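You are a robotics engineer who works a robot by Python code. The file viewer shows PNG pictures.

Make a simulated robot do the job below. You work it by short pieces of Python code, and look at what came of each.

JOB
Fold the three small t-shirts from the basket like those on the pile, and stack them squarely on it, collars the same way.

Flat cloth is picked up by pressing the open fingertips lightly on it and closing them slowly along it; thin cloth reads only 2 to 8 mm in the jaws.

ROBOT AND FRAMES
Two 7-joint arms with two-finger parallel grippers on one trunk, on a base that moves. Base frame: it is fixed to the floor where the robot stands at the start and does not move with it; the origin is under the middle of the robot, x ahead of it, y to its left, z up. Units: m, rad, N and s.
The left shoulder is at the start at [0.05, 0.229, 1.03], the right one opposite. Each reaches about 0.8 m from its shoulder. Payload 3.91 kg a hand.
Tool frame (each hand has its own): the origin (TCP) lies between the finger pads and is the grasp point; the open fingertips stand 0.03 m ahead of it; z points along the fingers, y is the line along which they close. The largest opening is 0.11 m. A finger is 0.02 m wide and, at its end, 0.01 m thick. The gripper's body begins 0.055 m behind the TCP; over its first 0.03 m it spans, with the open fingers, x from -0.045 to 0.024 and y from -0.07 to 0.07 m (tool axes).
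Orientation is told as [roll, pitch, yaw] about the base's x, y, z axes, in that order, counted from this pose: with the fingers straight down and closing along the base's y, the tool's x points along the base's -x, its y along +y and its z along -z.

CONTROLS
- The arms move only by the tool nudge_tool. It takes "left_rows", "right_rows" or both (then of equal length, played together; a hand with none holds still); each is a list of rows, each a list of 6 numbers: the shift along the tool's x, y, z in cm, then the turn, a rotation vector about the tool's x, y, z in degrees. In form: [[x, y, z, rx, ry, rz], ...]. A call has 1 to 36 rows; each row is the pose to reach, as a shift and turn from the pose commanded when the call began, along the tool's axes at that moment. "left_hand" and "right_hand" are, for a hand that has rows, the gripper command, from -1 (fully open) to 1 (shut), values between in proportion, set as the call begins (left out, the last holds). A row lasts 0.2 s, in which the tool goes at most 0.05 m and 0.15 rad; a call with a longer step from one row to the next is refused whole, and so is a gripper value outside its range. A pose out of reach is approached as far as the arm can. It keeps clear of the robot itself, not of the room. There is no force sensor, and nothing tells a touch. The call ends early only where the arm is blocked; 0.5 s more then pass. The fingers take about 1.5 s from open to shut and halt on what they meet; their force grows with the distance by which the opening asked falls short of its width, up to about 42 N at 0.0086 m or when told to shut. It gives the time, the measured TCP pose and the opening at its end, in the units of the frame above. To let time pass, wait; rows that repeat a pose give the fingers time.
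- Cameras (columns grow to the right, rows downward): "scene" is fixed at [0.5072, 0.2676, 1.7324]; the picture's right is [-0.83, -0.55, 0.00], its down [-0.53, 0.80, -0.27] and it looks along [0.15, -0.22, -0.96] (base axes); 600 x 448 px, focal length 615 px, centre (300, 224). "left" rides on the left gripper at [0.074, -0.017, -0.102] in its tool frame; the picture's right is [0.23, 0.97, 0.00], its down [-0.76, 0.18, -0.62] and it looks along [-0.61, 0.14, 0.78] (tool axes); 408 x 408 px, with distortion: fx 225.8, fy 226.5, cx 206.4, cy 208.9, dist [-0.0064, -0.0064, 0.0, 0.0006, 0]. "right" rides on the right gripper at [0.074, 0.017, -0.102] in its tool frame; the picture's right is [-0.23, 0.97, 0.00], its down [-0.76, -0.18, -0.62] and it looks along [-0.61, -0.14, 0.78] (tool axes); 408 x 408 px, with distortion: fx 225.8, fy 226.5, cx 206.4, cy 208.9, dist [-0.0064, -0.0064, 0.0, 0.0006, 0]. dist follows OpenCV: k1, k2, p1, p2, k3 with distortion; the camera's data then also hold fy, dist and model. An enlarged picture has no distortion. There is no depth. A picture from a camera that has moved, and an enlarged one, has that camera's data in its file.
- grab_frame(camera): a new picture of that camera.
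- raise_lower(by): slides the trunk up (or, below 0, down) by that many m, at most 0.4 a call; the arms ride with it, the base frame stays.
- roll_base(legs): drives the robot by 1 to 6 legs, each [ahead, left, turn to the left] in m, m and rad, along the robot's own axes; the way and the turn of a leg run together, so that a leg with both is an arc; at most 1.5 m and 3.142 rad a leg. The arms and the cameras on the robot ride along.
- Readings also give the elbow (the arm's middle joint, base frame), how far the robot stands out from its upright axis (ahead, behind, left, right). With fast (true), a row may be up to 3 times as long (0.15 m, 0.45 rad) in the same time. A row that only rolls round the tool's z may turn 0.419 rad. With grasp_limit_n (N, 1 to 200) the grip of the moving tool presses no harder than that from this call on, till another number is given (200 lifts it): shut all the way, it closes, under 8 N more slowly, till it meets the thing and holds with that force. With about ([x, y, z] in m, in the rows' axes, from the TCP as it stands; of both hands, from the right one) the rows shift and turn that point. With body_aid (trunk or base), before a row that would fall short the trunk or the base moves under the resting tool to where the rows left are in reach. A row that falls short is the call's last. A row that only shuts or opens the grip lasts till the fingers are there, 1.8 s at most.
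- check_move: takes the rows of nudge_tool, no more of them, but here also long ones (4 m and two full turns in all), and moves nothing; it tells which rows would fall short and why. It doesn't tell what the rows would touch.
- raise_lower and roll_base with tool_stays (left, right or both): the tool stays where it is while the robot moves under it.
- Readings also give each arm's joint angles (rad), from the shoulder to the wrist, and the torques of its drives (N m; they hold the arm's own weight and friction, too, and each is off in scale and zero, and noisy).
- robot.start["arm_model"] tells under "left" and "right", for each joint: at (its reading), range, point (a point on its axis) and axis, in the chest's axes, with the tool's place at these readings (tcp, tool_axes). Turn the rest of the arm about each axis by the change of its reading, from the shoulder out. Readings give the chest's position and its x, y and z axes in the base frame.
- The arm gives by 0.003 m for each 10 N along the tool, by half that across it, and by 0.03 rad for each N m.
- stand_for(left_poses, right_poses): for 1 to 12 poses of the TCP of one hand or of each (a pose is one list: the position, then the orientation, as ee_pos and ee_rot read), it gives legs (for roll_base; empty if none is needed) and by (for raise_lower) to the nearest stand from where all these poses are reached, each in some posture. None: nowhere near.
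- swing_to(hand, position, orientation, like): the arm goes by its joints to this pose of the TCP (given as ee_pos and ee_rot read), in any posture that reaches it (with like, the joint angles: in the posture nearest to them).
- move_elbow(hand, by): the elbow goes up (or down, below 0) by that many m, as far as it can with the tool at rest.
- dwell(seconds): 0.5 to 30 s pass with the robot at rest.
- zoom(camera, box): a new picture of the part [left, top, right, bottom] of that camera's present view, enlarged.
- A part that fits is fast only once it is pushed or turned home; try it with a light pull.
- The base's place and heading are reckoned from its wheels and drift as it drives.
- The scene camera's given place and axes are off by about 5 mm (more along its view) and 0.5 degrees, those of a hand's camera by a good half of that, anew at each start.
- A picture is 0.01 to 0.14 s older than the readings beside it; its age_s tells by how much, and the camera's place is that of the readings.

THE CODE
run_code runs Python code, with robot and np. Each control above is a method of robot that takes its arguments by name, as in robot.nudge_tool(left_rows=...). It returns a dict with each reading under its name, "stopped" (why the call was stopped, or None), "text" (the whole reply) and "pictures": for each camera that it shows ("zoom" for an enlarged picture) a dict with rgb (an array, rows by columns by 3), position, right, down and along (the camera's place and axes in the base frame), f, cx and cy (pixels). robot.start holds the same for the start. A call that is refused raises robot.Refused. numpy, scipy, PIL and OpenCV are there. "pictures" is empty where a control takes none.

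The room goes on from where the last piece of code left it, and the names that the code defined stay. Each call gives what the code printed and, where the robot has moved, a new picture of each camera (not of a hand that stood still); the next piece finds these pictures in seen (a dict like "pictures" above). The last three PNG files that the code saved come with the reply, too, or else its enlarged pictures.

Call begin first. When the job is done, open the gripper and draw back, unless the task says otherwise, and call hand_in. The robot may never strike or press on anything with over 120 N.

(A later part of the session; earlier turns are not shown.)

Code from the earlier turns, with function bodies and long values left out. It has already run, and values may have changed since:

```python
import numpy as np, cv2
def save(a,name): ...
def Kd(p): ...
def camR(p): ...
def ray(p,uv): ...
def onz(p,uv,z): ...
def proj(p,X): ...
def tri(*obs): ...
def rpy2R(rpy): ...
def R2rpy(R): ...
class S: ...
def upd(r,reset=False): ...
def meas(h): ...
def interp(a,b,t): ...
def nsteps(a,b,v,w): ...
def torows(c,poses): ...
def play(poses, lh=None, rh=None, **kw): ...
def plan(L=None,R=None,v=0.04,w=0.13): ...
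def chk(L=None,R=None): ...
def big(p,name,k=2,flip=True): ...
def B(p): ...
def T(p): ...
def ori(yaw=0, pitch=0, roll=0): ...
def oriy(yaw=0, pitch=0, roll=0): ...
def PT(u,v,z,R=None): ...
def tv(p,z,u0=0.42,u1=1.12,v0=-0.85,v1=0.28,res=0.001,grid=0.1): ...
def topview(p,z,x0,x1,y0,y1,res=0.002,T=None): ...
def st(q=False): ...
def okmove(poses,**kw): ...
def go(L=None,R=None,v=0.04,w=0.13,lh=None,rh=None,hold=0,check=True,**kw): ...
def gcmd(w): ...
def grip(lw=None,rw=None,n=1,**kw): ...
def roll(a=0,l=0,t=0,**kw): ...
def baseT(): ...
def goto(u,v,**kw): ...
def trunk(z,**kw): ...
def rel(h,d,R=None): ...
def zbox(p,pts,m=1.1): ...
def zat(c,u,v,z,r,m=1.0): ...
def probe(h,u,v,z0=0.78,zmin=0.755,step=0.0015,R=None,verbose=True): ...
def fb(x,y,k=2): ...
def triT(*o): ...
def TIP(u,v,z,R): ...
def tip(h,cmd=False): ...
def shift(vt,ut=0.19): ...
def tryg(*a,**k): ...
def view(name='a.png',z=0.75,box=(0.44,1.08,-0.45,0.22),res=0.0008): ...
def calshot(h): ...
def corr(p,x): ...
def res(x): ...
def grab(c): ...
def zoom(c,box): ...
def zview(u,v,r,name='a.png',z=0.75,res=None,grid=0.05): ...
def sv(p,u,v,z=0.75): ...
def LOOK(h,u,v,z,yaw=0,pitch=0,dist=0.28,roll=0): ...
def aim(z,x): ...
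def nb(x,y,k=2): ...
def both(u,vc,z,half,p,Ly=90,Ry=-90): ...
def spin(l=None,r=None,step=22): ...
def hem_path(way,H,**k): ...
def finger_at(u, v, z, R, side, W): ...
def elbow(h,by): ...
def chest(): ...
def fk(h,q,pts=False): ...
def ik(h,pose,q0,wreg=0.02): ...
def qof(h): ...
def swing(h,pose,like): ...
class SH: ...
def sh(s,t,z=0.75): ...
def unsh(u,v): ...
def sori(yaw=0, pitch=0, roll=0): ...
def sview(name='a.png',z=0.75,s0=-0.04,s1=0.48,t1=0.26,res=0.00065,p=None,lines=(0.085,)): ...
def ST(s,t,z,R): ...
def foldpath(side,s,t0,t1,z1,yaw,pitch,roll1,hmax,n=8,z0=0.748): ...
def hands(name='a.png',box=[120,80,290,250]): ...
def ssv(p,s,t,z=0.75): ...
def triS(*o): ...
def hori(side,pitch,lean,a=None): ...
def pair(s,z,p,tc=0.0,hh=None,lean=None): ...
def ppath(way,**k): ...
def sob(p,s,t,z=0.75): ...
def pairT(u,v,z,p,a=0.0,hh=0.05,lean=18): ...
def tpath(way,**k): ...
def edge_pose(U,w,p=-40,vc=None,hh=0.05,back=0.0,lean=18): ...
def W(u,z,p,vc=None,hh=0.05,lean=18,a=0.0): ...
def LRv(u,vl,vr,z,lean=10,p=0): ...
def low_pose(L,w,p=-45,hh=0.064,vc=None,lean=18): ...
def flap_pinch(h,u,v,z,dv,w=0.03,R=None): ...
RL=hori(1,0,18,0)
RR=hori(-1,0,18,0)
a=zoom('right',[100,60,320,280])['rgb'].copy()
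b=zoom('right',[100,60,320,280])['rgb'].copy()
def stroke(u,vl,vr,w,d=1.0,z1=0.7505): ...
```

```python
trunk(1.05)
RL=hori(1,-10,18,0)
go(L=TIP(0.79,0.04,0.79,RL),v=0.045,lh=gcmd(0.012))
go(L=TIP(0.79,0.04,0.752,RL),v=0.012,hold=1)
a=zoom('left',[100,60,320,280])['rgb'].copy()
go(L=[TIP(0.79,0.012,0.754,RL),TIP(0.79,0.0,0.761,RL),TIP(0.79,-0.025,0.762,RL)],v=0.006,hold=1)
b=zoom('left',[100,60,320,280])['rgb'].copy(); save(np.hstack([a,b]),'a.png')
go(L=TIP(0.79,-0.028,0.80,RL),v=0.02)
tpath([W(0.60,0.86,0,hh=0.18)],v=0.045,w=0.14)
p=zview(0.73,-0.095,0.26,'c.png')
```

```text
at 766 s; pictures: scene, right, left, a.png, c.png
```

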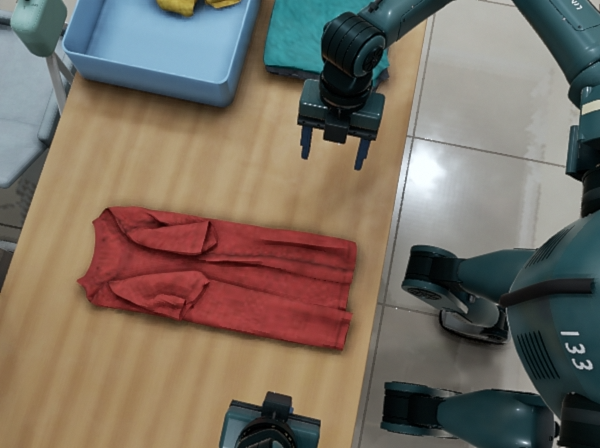

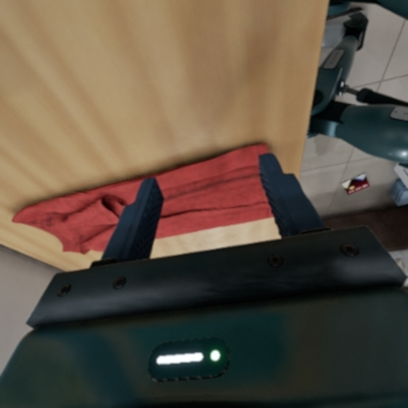

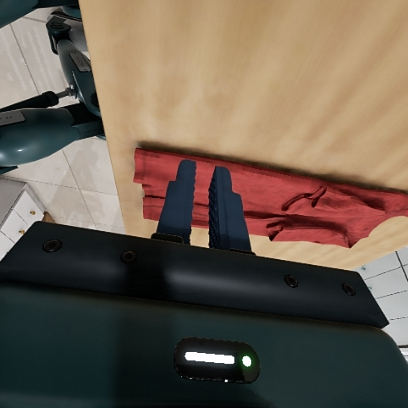

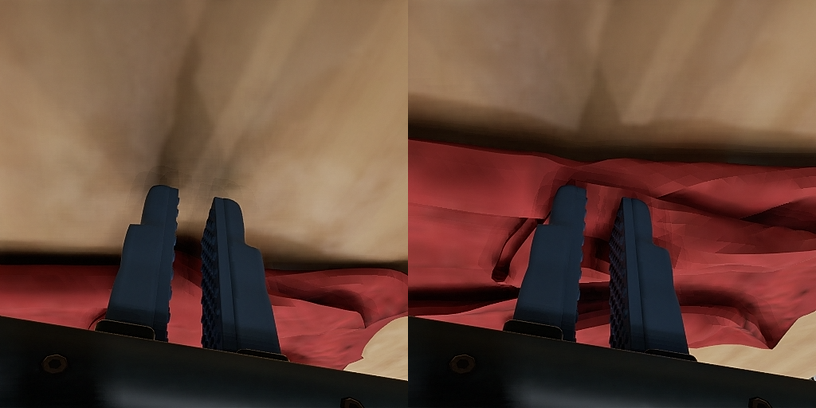

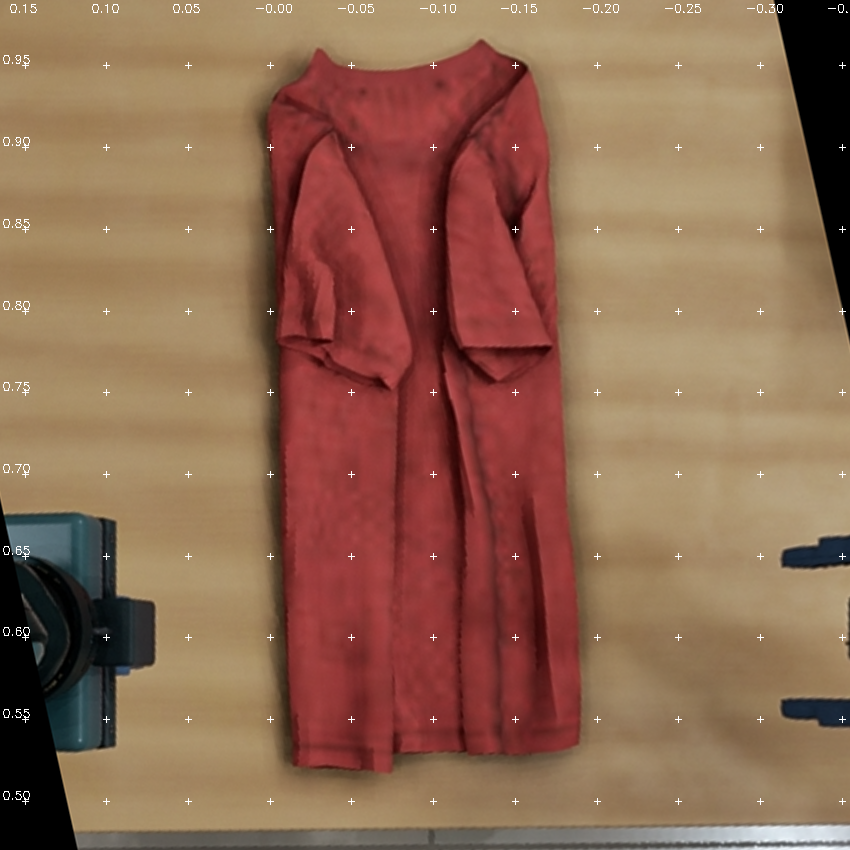

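```python
trunk(1.12)
a0=np.radians(2.8)
tpath([(0.665,-0.094,0.79,0,a0,0.05,18)],v=0.045,lh=gcmd(0.10),rh=gcmd(0.10),hold=2)
tpath([(0.665,-0.094,0.7475,0,a0,0.05,18)],v=0.012,hold=1)
tpath([(0.594,-0.10,0.7475,0,0,0.05,18)],v=0.012,hold=1)
tpath([(0.594,-0.10,0.79,0,0,0.05,18),(0.56,-0.10,0.86,0,0,0.18,18)],v=0.04)
p=zview(0.67,-0.10,0.26,'c.png')
```

```text
at 775 s; pictures: scene, right, left, c.png
```

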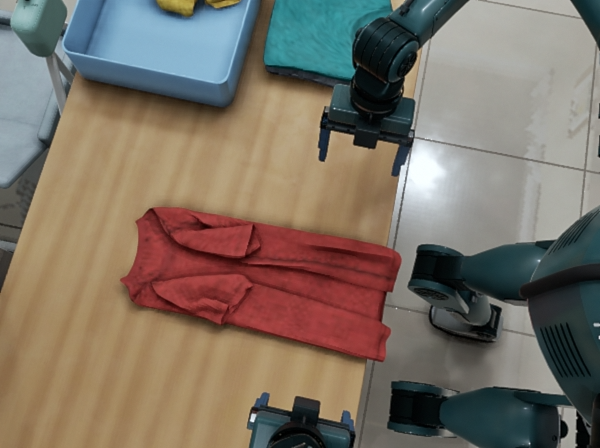

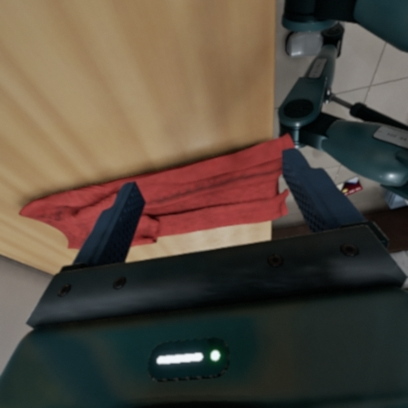

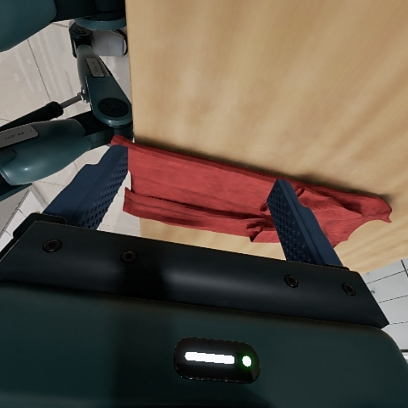

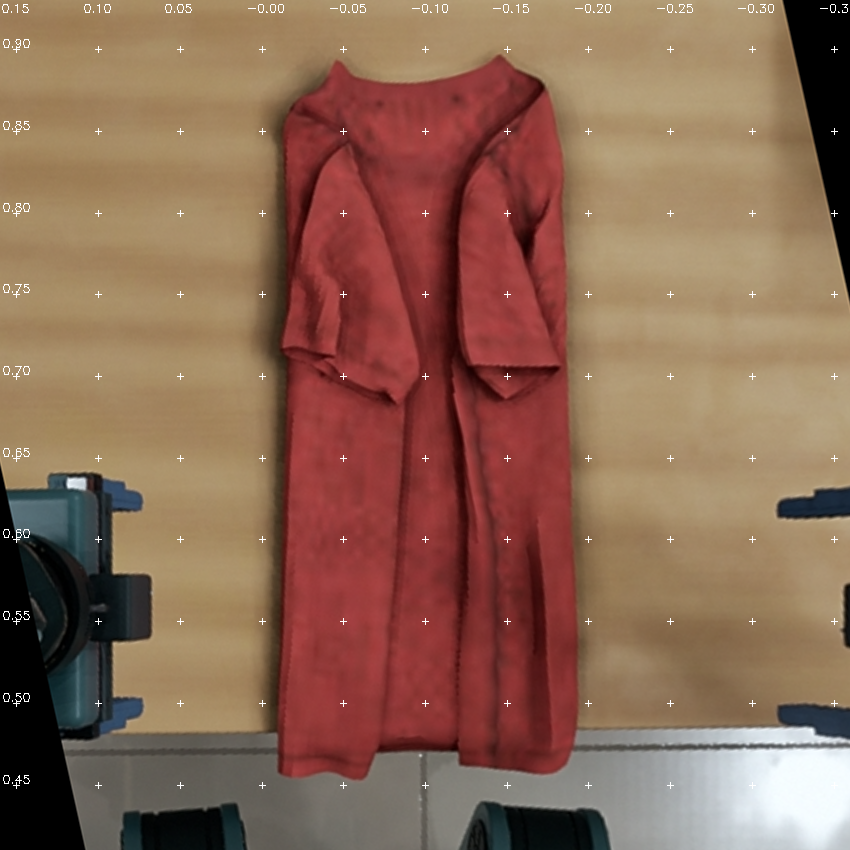

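```python
VCc=-0.101
trunk(1.22)
HE=0.060
tpath([W(0.49,0.84,-15,hh=HE),low_pose((0.437,0.77),0.10,-40,HE)],v=0.04)
tpath([low_pose((0.437,0.735),0.10,-40,HE),low_pose((0.445,0.705),0.10,-40,HE)],v=0.012,hold=1)
ZL,ZR=hands('a.png',[90,50,320,280])
```

```text
at 780 s; pictures: scene, right, left, a.png
```

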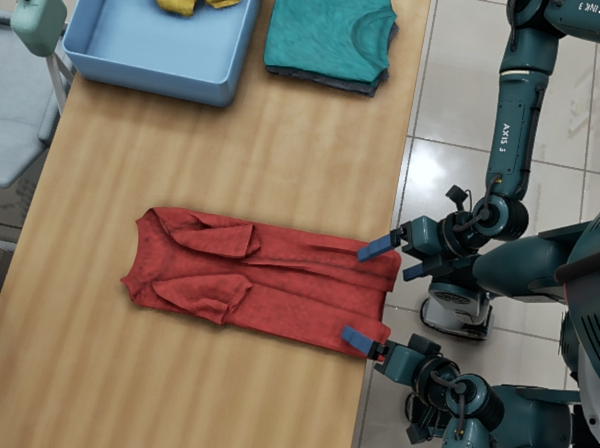

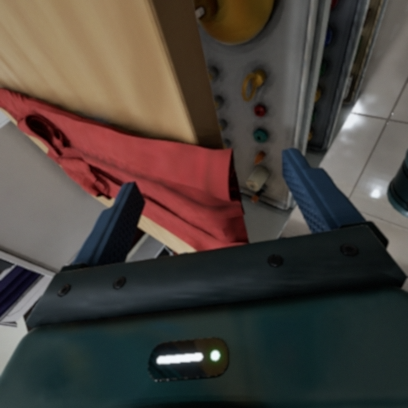

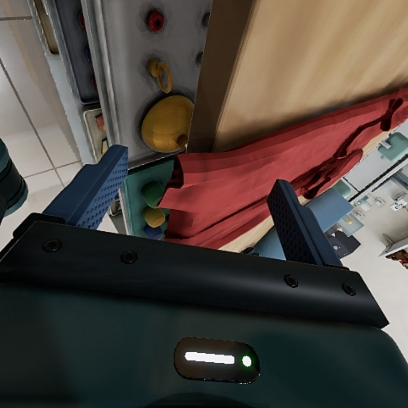

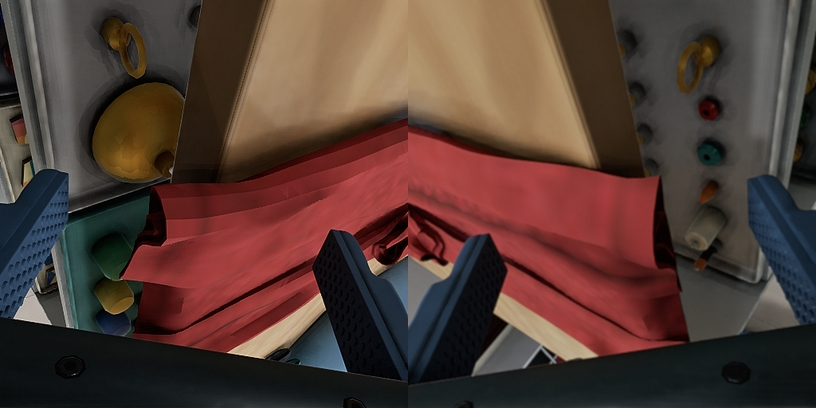

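```python
tpath([low_pose((0.473,0.706),0.10,-40,HE),low_pose((0.474,0.747),0.10,-40,HE)],v=0.01,hold=1)
ZL,ZR=hands('a.png',[60,50,340,330])
for w in (0.07,0.04,0.024,0.014):
    tpath([low_pose((0.476,0.748),w,-40,HE)],v=0.007,lh=gcmd(w),rh=gcmd(w))
tpath([low_pose((0.476,0.748),0.004,-40,HE)],v=0.003,lh=1,rh=1,hold=3,grasp_limit_n=20)
tpath([W(0.485,0.785,-38,hh=HE)],v=0.012,hold=1)
ZL,ZR=hands('b.png',[90,50,320,280])
print(S.last['left_grip_width'],S.last['right_grip_width'])
```

```text
0.0044 0.0045
at 789 s; pictures: scene, right, left, a.png, b.png
```

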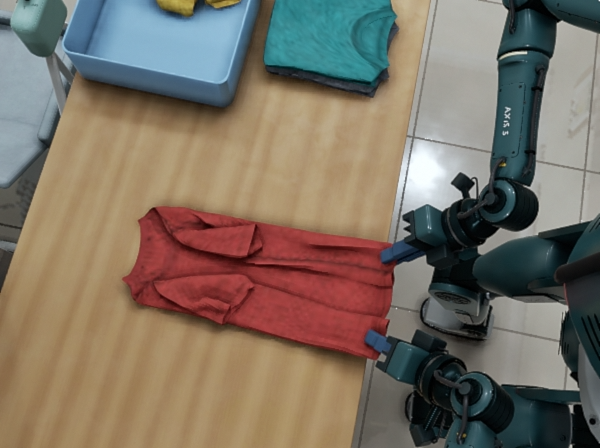

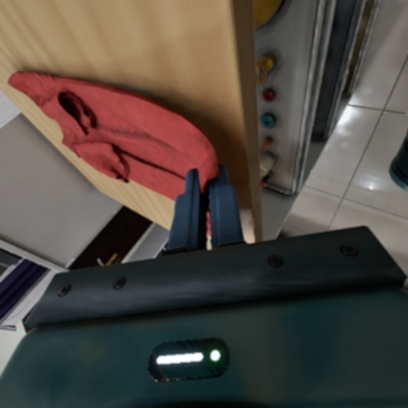

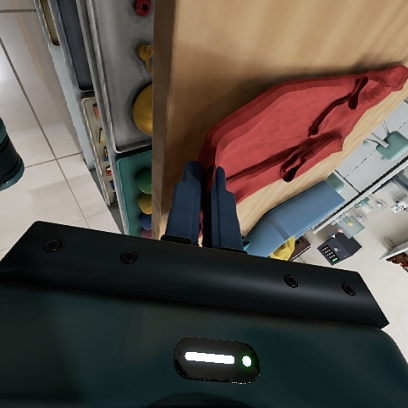

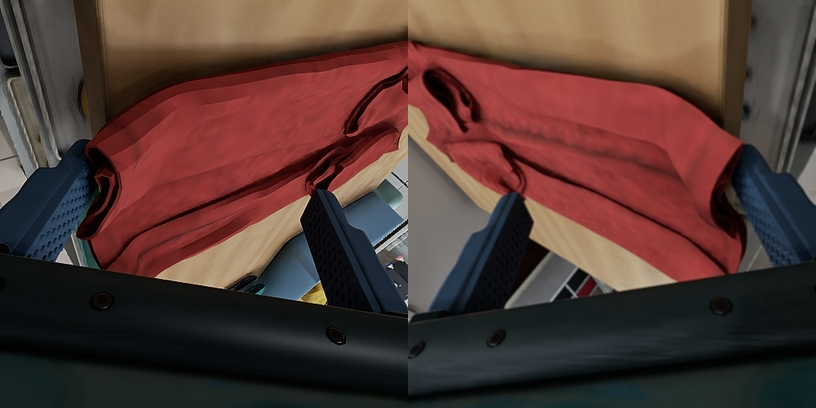

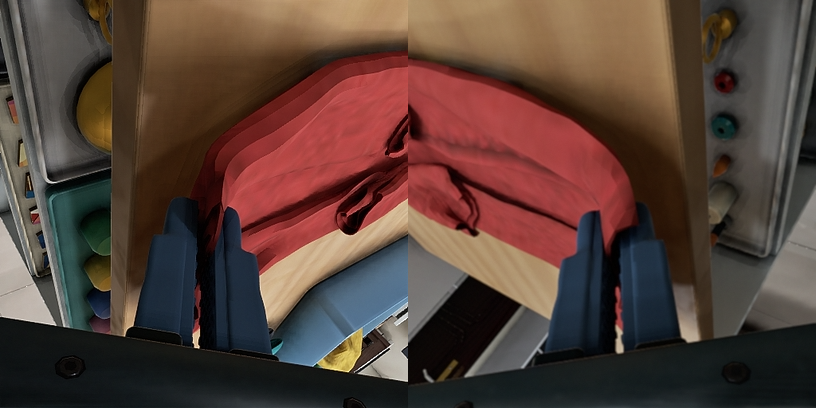

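```python
tpath([W(0.495,0.88,-22,hh=HE),W(0.505,0.985,-5,hh=HE)],v=0.022,hold=1)
keep=dict(S.cmd); trunk(1.10,tool_stays='both'); S.cmd.update(keep)
p=zview(0.62,-0.10,0.20,'c.png')
ZL,ZR=hands('a.png',[0,0,408,408])
```

```text
at 794 s; pictures: scene, right, left, c.png, a.png
```

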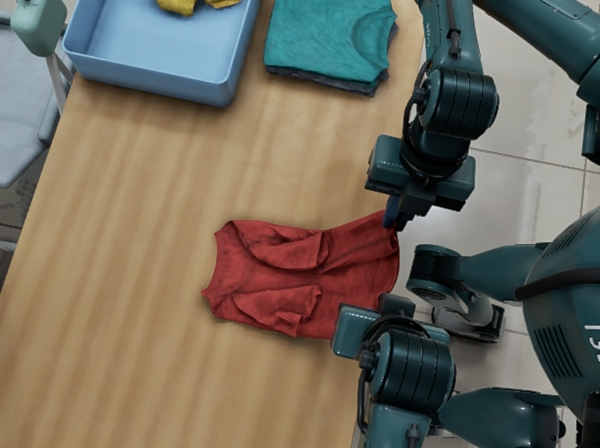

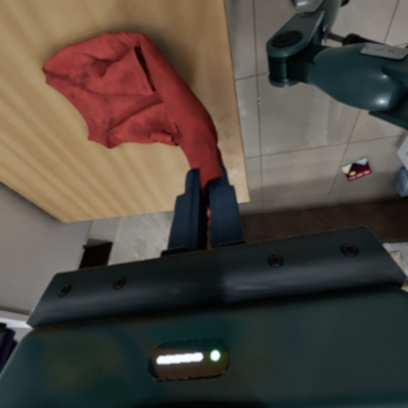

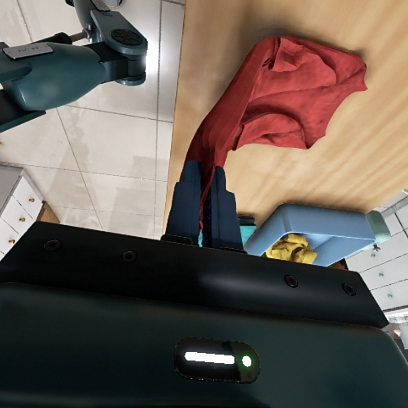

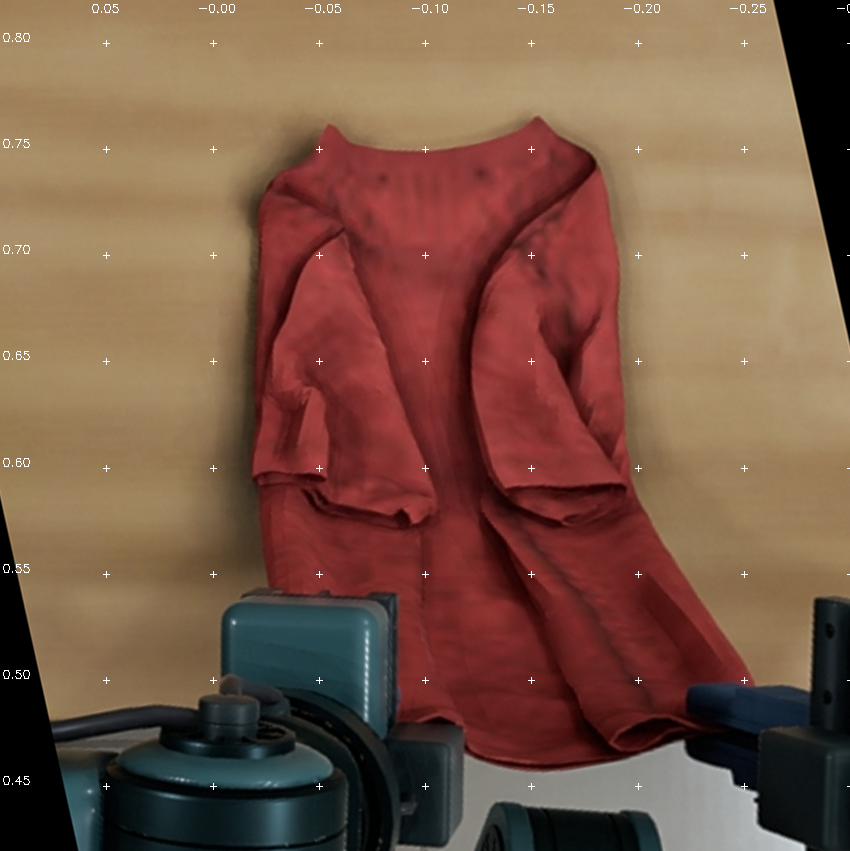

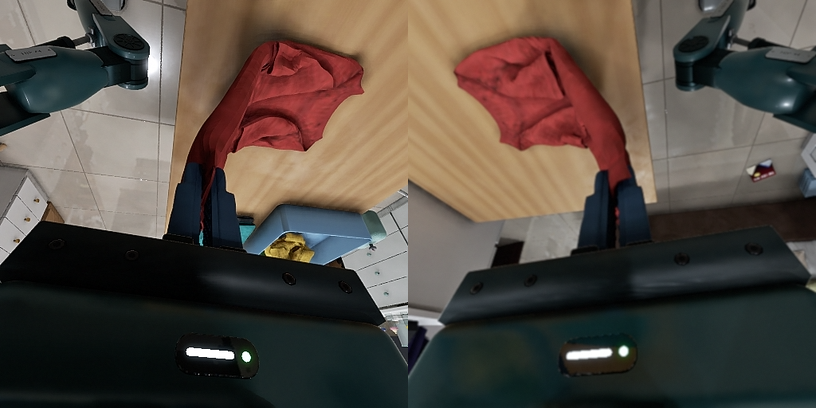

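```python
VCc=-0.105
tpath([W(0.52,0.955,0,hh=HE),W(0.585,0.94,8,hh=HE),W(0.65,0.908,14,hh=HE),W(0.705,0.853,18,hh=HE),W(0.735,0.797,20,hh=HE),W(0.742,0.774,20,hh=HE)],v=0.02,hold=1)
p=zview(0.66,-0.10,0.16,'c.png')
ZL,ZR=hands('a.png',[60,30,350,320])
```

```text
at 799 s; pictures: scene, right, left, c.png, a.png
```

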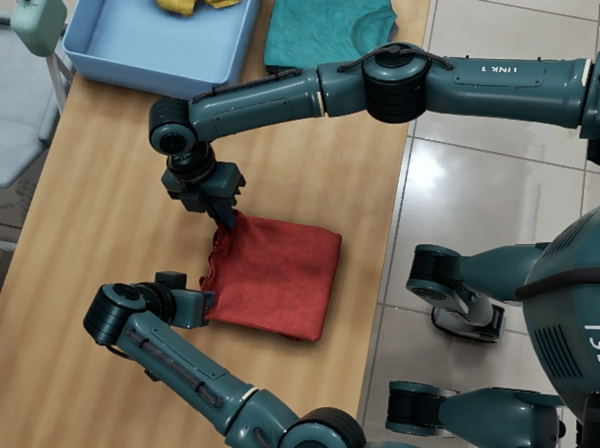

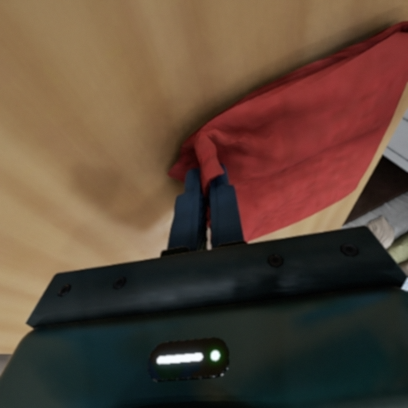

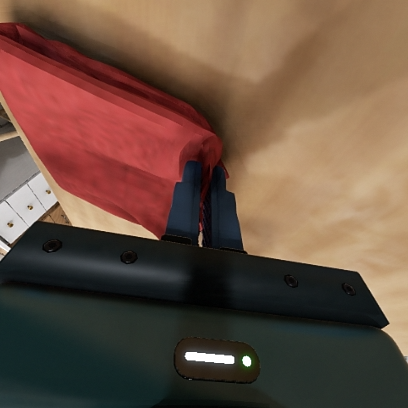

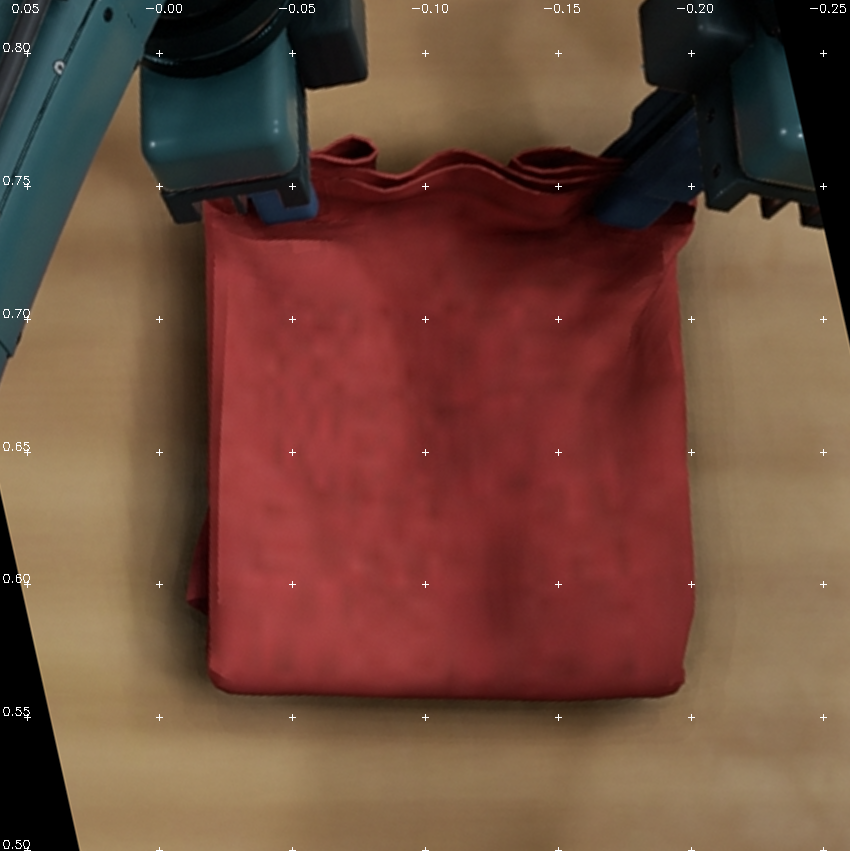

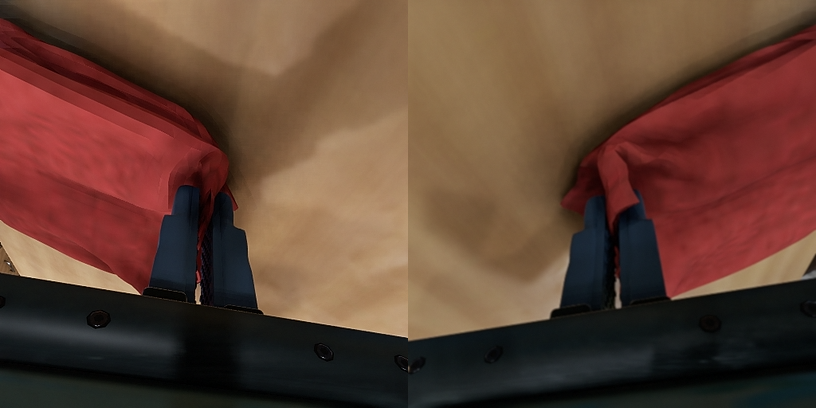

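```python
tpath([W(0.742,0.768,20,hh=HE)],v=0.006)
grip(0.018,0.018,n=3,grasp_limit_n=200)
tpath([W(0.760,0.770,14,hh=HE),W(0.79,0.774,2,hh=HE),W(0.795,0.82,0,hh=HE)],v=0.012)
tpath([W(0.70,0.86,0,hh=0.17)],v=0.045)
p=zview(0.66,-0.10,0.16,'c.png')
ZL,ZR=hands('a.png',[60,30,350,320])
```

```text
at 808 s; pictures: scene, right, left, c.png, a.png
```

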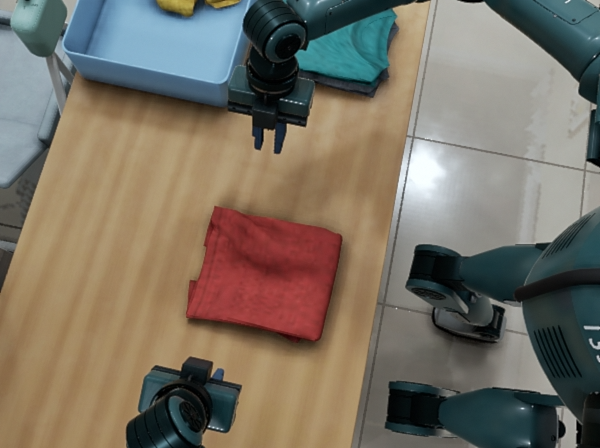

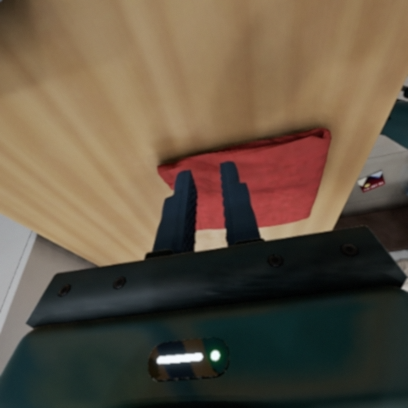

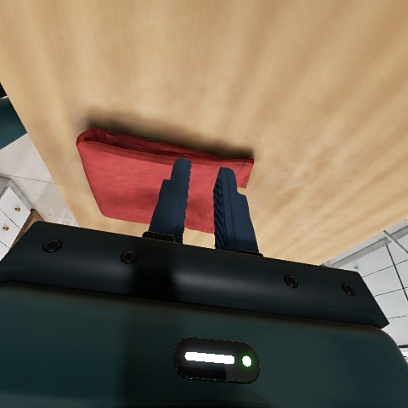

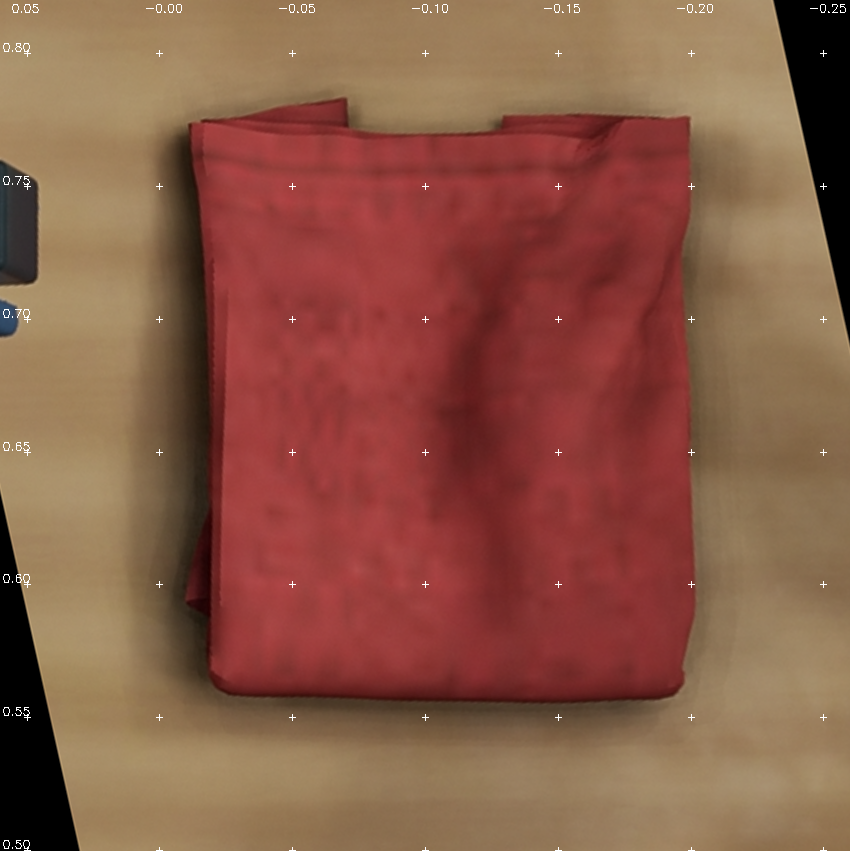

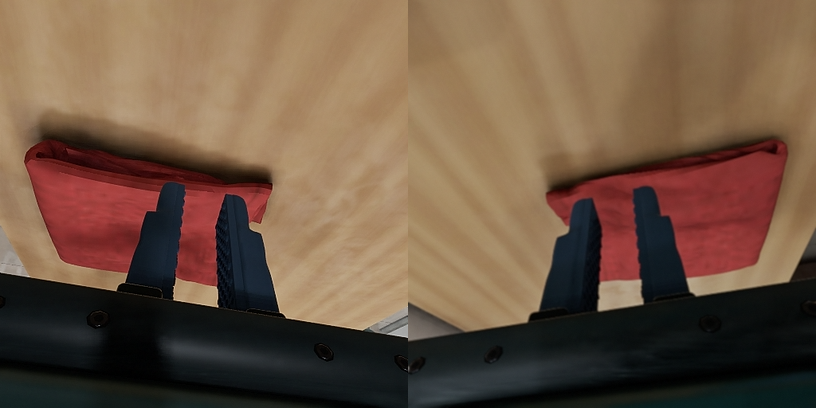

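```python
cu,cv=0.664,-0.107
go(L=TIP(cu,cv,0.80,ori(-90,0)),R=TIP(0.58,-0.36,0.90,hori(-1,0,18,0)),v=0.045,lh=gcmd(0.105),hold=2)
go(L=TIP(cu,cv,0.753,ori(-90,0)),v=0.012,hold=1)
print(tip('left'))
go(L=[TIP(cu,cv,0.753,ori(y,0)) for y in (-60,-30,0)],w=0.09,hold=1)
a=grab('left')['rgb'].copy()
p=zview(0.66,-0.10,0.18,'c.png')
```

```text
[ 0.6654 -0.1074  0.7532]
at 815 s; pictures: scene, right, left, c.png
```

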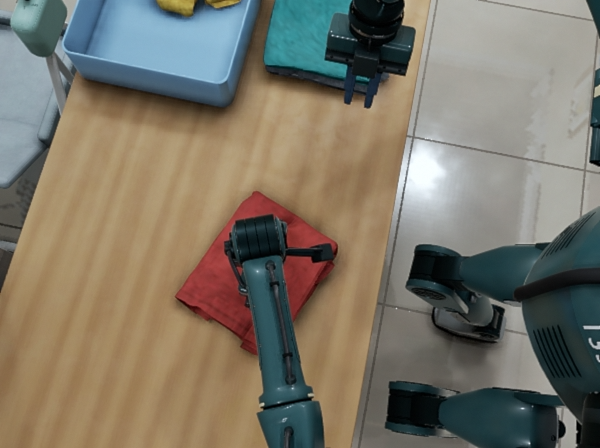

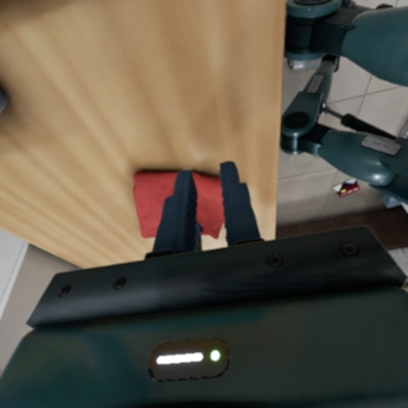

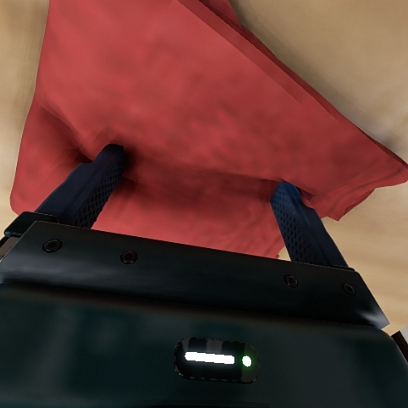

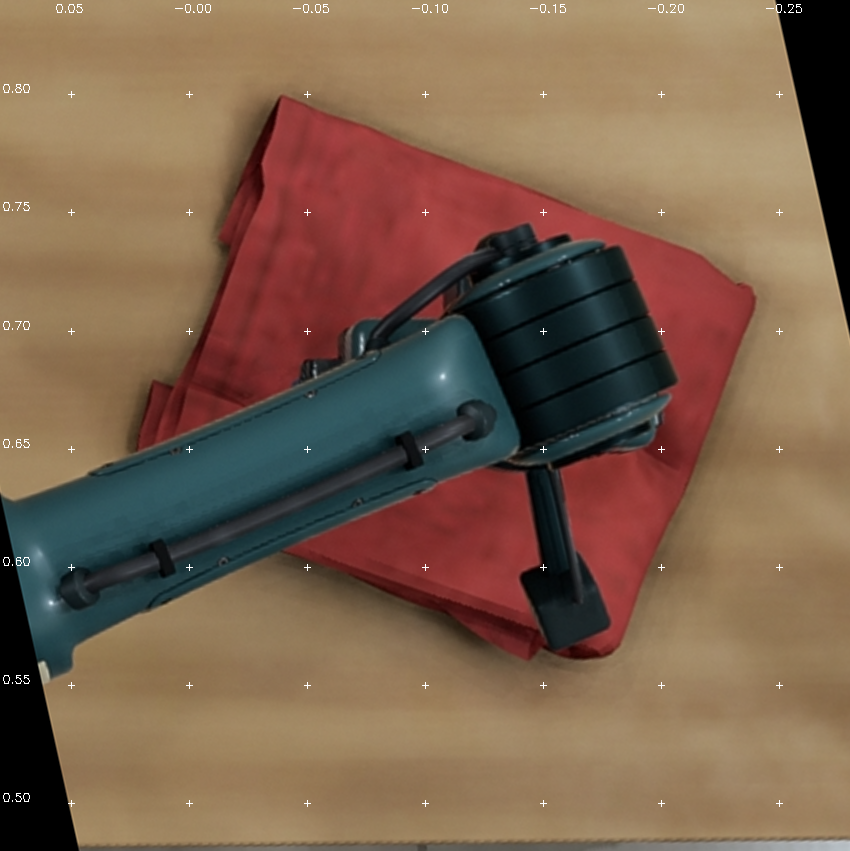

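```python
go(L=TIP(cu,cv,0.7495,ori(0,0)),v=0.004,hold=1); print(tip('left'))
go(L=[TIP(cu,cv,0.7495,ori(y,0)) for y in (30,60,90,110)],w=0.08,hold=1)
print(tip('left'))
go(L=TIP(cu,cv,0.80,ori(110,0)),v=0.02)
go(L=[TIP(0.62,0.02,0.88,ori(60,0)),TIP(0.58,0.14,0.90,ori(0,0))],v=0.045,w=0.14)
p=zview(0.66,-0.10,0.18,'c.png')
```

```text
[ 0.6645 -0.1076  0.7497]
[ 0.665  -0.1076  0.7483]
at 826 s; pictures: scene, left, c.png
```

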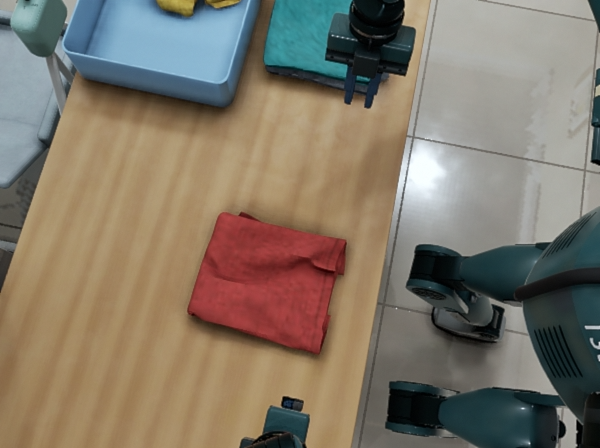

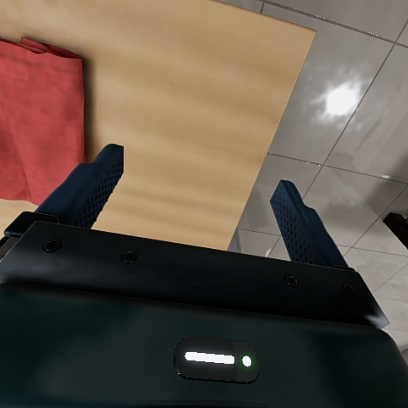

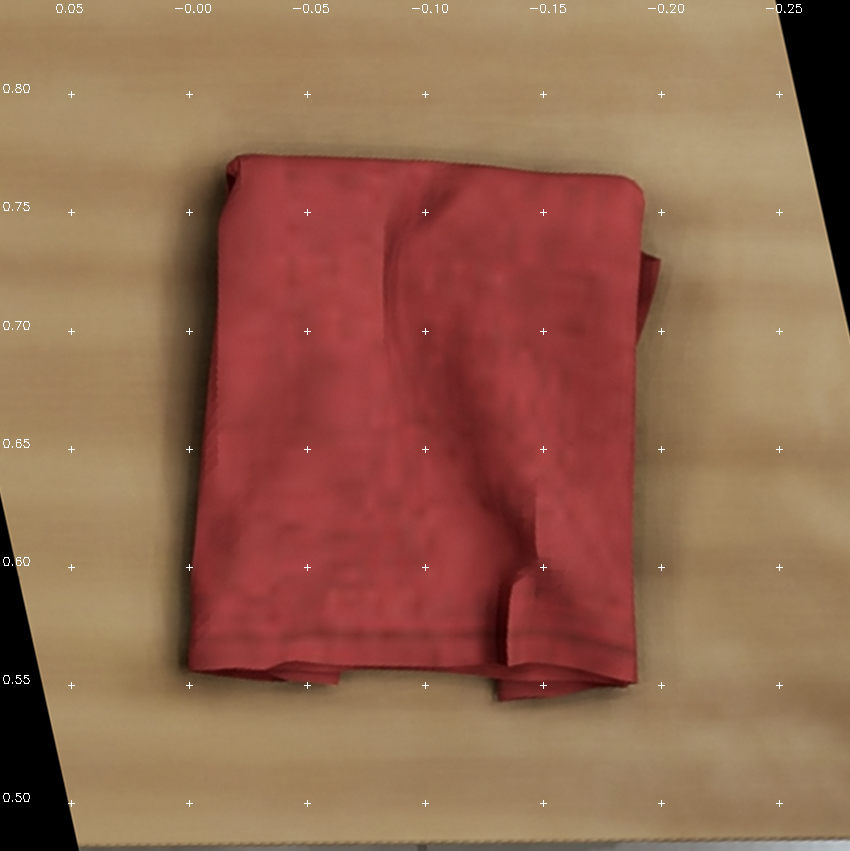

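```python
a0=np.radians(-2.5)
tpath([(0.665,-0.099,0.80,0,a0,0.052,18)],v=0.045,w=0.14,lh=gcmd(0.10),rh=gcmd(0.10),hold=1)
tpath([(0.665,-0.099,0.7525,0,a0,0.052,18)],v=0.012,hold=1)
tpath([(0.560,-0.10,0.7525,0,0,0.052,18)],v=0.012,hold=1)
tpath([(0.560,-0.10,0.80,0,0,0.052,18),(0.56,-0.10,0.86,0,0,0.18,18)],v=0.04)
p=zview(0.56,-0.10,0.16,'c.png')
VCc=-0.10
trunk(1.22)
HE=0.056
tpath([W(0.49,0.84,-15,hh=HE),low_pose((0.432,0.77),0.10,-40,HE)],v=0.04)
tpath([low_pose((0.430,0.735),0.10,-40,HE),low_pose((0.437,0.70),0.10,-40,HE)],v=0.012,hold=1)
ZL,ZR=hands('a.png',[90,50,320,280])
```

```text
at 841 s; pictures: scene, right, left, c.png, a.png
```

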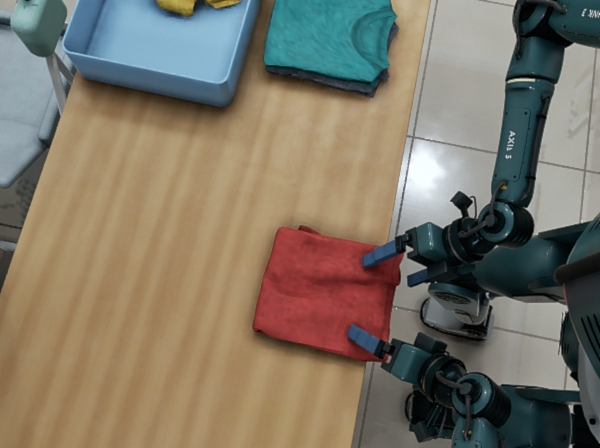

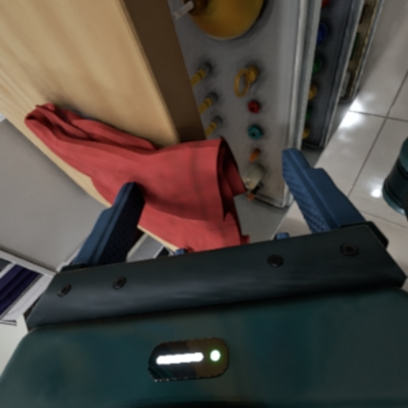

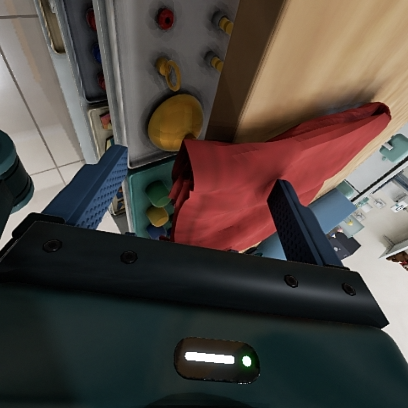

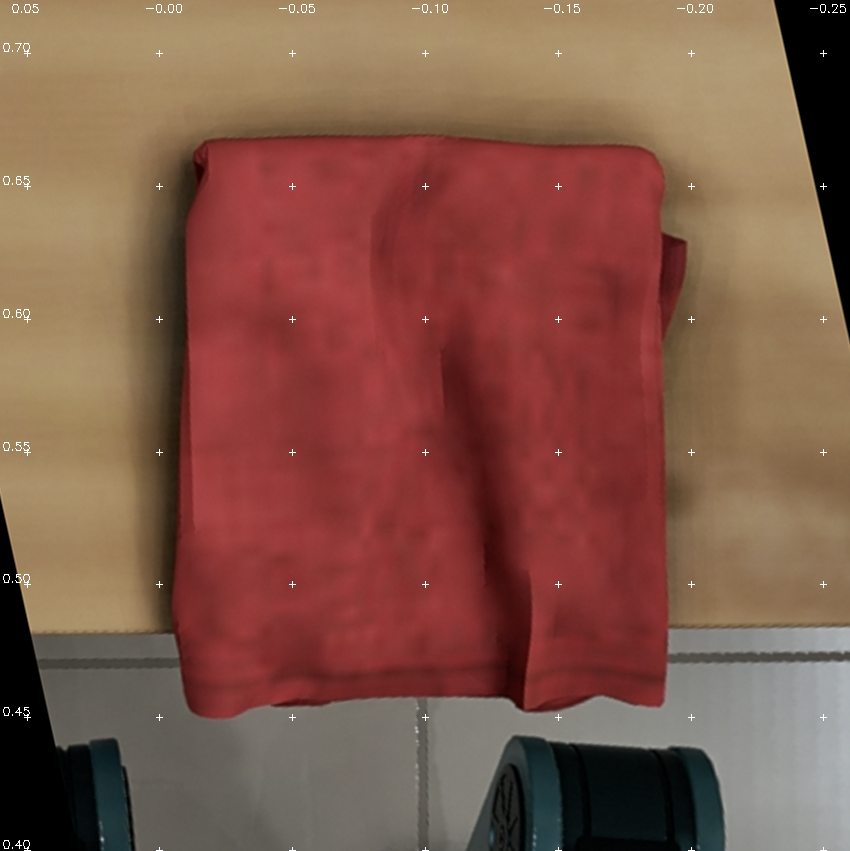

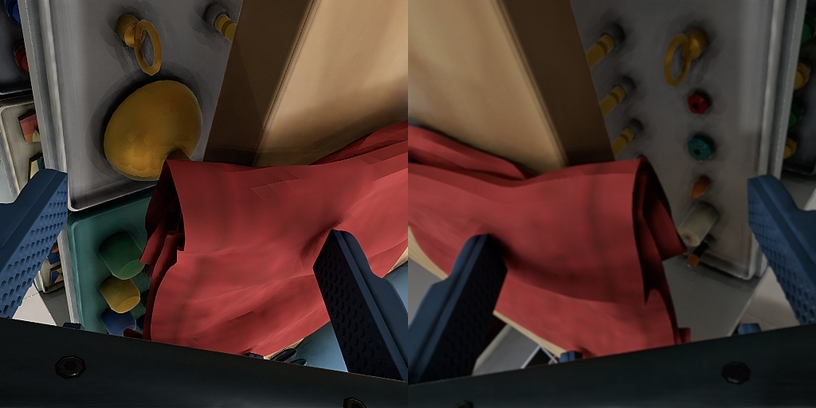

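```python
tpath([low_pose((0.437,0.700),0.11,-43,HE)],v=0.006,lh=-1,rh=-1,hold=1)
tpath([low_pose((0.476,0.699),0.11,-43,HE),low_pose((0.477,0.722),0.11,-43,HE)],v=0.01,hold=1)
ZL,ZR=hands('a.png',[60,50,340,330])
tpath([low_pose((0.477,0.748),0.11,-43,HE)],v=0.008,hold=1)
ZL,ZR=hands('b.png',[60,50,340,330])
```

```text
at 845 s; pictures: scene, right, left, a.png, b.png
```

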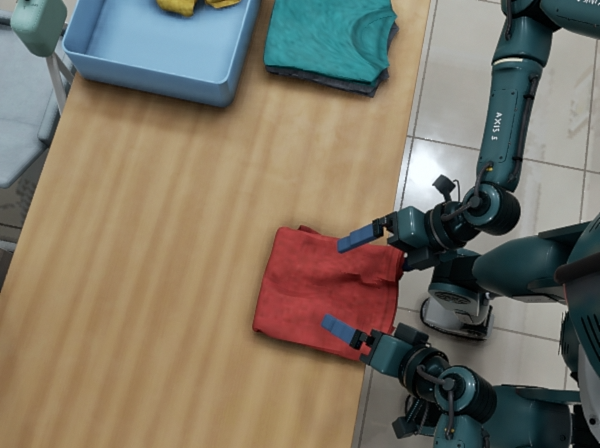

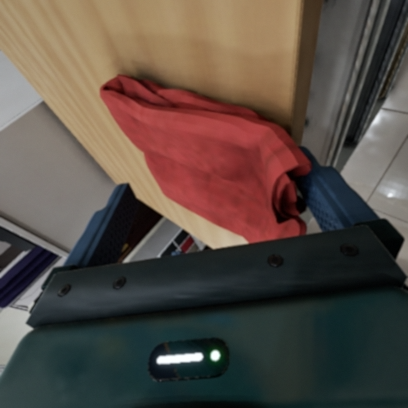

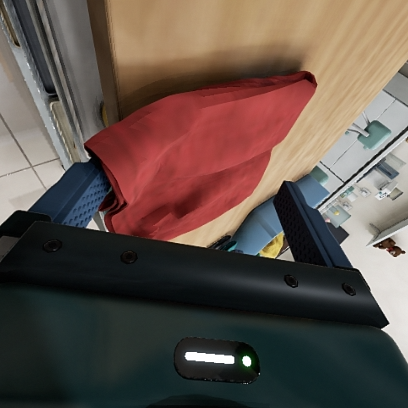

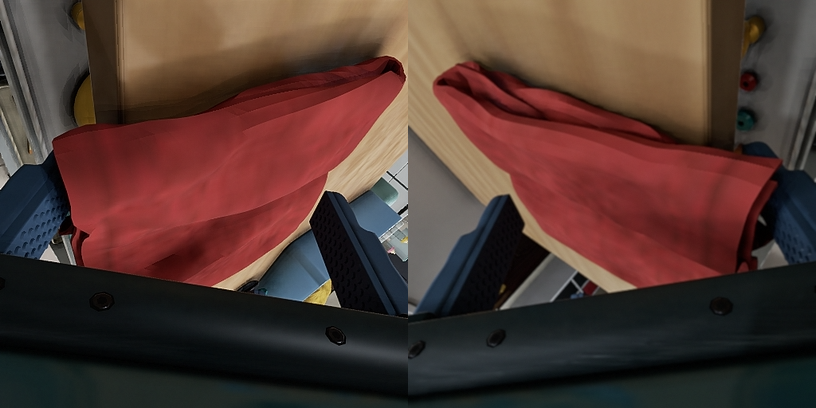

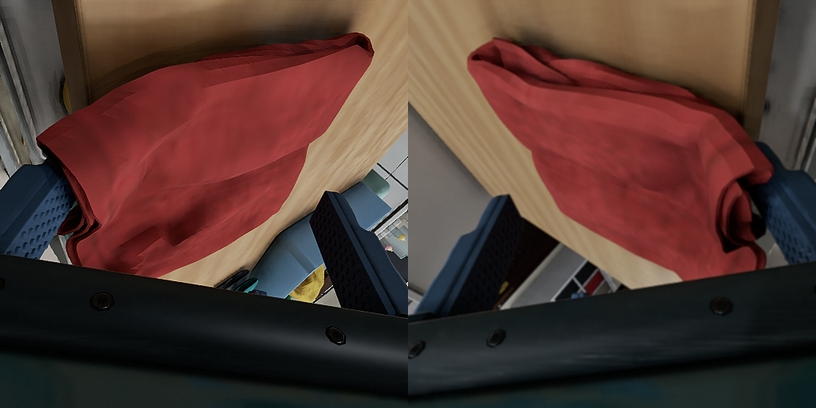

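```python
for w in (0.08,0.05,0.032,0.02):
    tpath([low_pose((0.479,0.749),w,-43,HE)],v=0.007,lh=gcmd(w),rh=gcmd(w))
tpath([low_pose((0.479,0.749),0.007,-43,HE)],v=0.003,lh=1,rh=1,hold=3,grasp_limit_n=20)
tpath([W(0.488,0.79,-38,hh=HE),W(0.505,0.84,-25,hh=HE)],v=0.015,hold=1)
ZL,ZR=hands('b.png',[90,50,320,280])
print(S.last['left_grip_width'],S.last['right_grip_width'])
```

```text
0.0051 0.0054
at 852 s; pictures: scene, right, left, b.png
```

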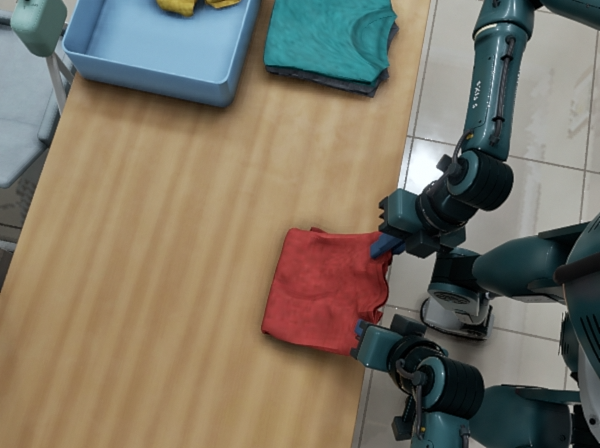

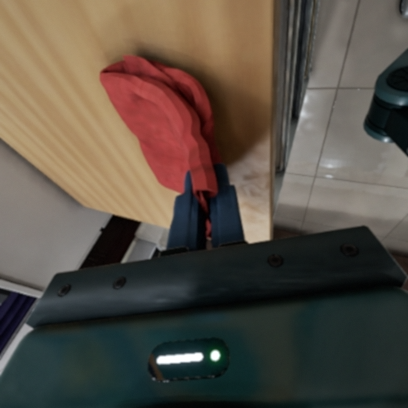

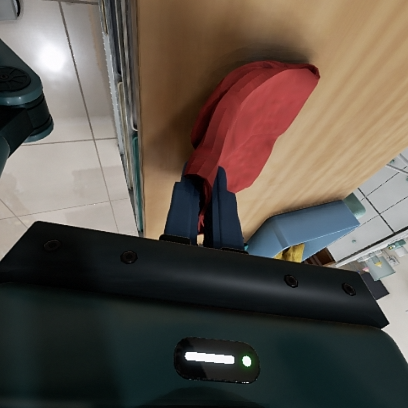

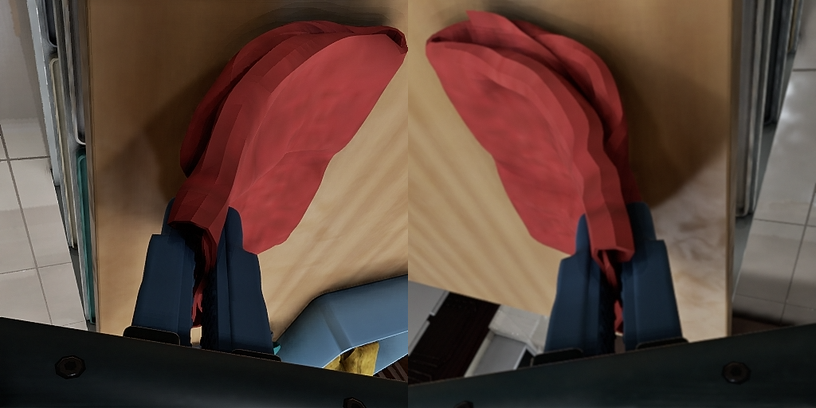

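```python
tpath([W(0.53,0.90,-10,hh=HE),W(0.53,0.955,0,hh=HE)],v=0.02,hold=1)
keep=dict(S.cmd); trunk(1.10,tool_stays='both'); S.cmd.update(keep)
ZL,ZR=hands('a.png',[60,0,348,288])
tpath([W(0.555,0.932,0,hh=HE),W(0.60,0.912,5,hh=HE),W(0.655,0.875,12,hh=HE),W(0.70,0.82,20,hh=HE),W(0.728,0.775,24,hh=HE),W(0.733,0.760,25,hh=HE)],v=0.018,hold=1)
ZL,ZR=hands('b.png',[60,0,348,288])
p=zview(0.65,-0.10,0.16,'c.png')
```

```text
at 862 s; pictures: scene, right, left, a.png, b.png, c.png
```

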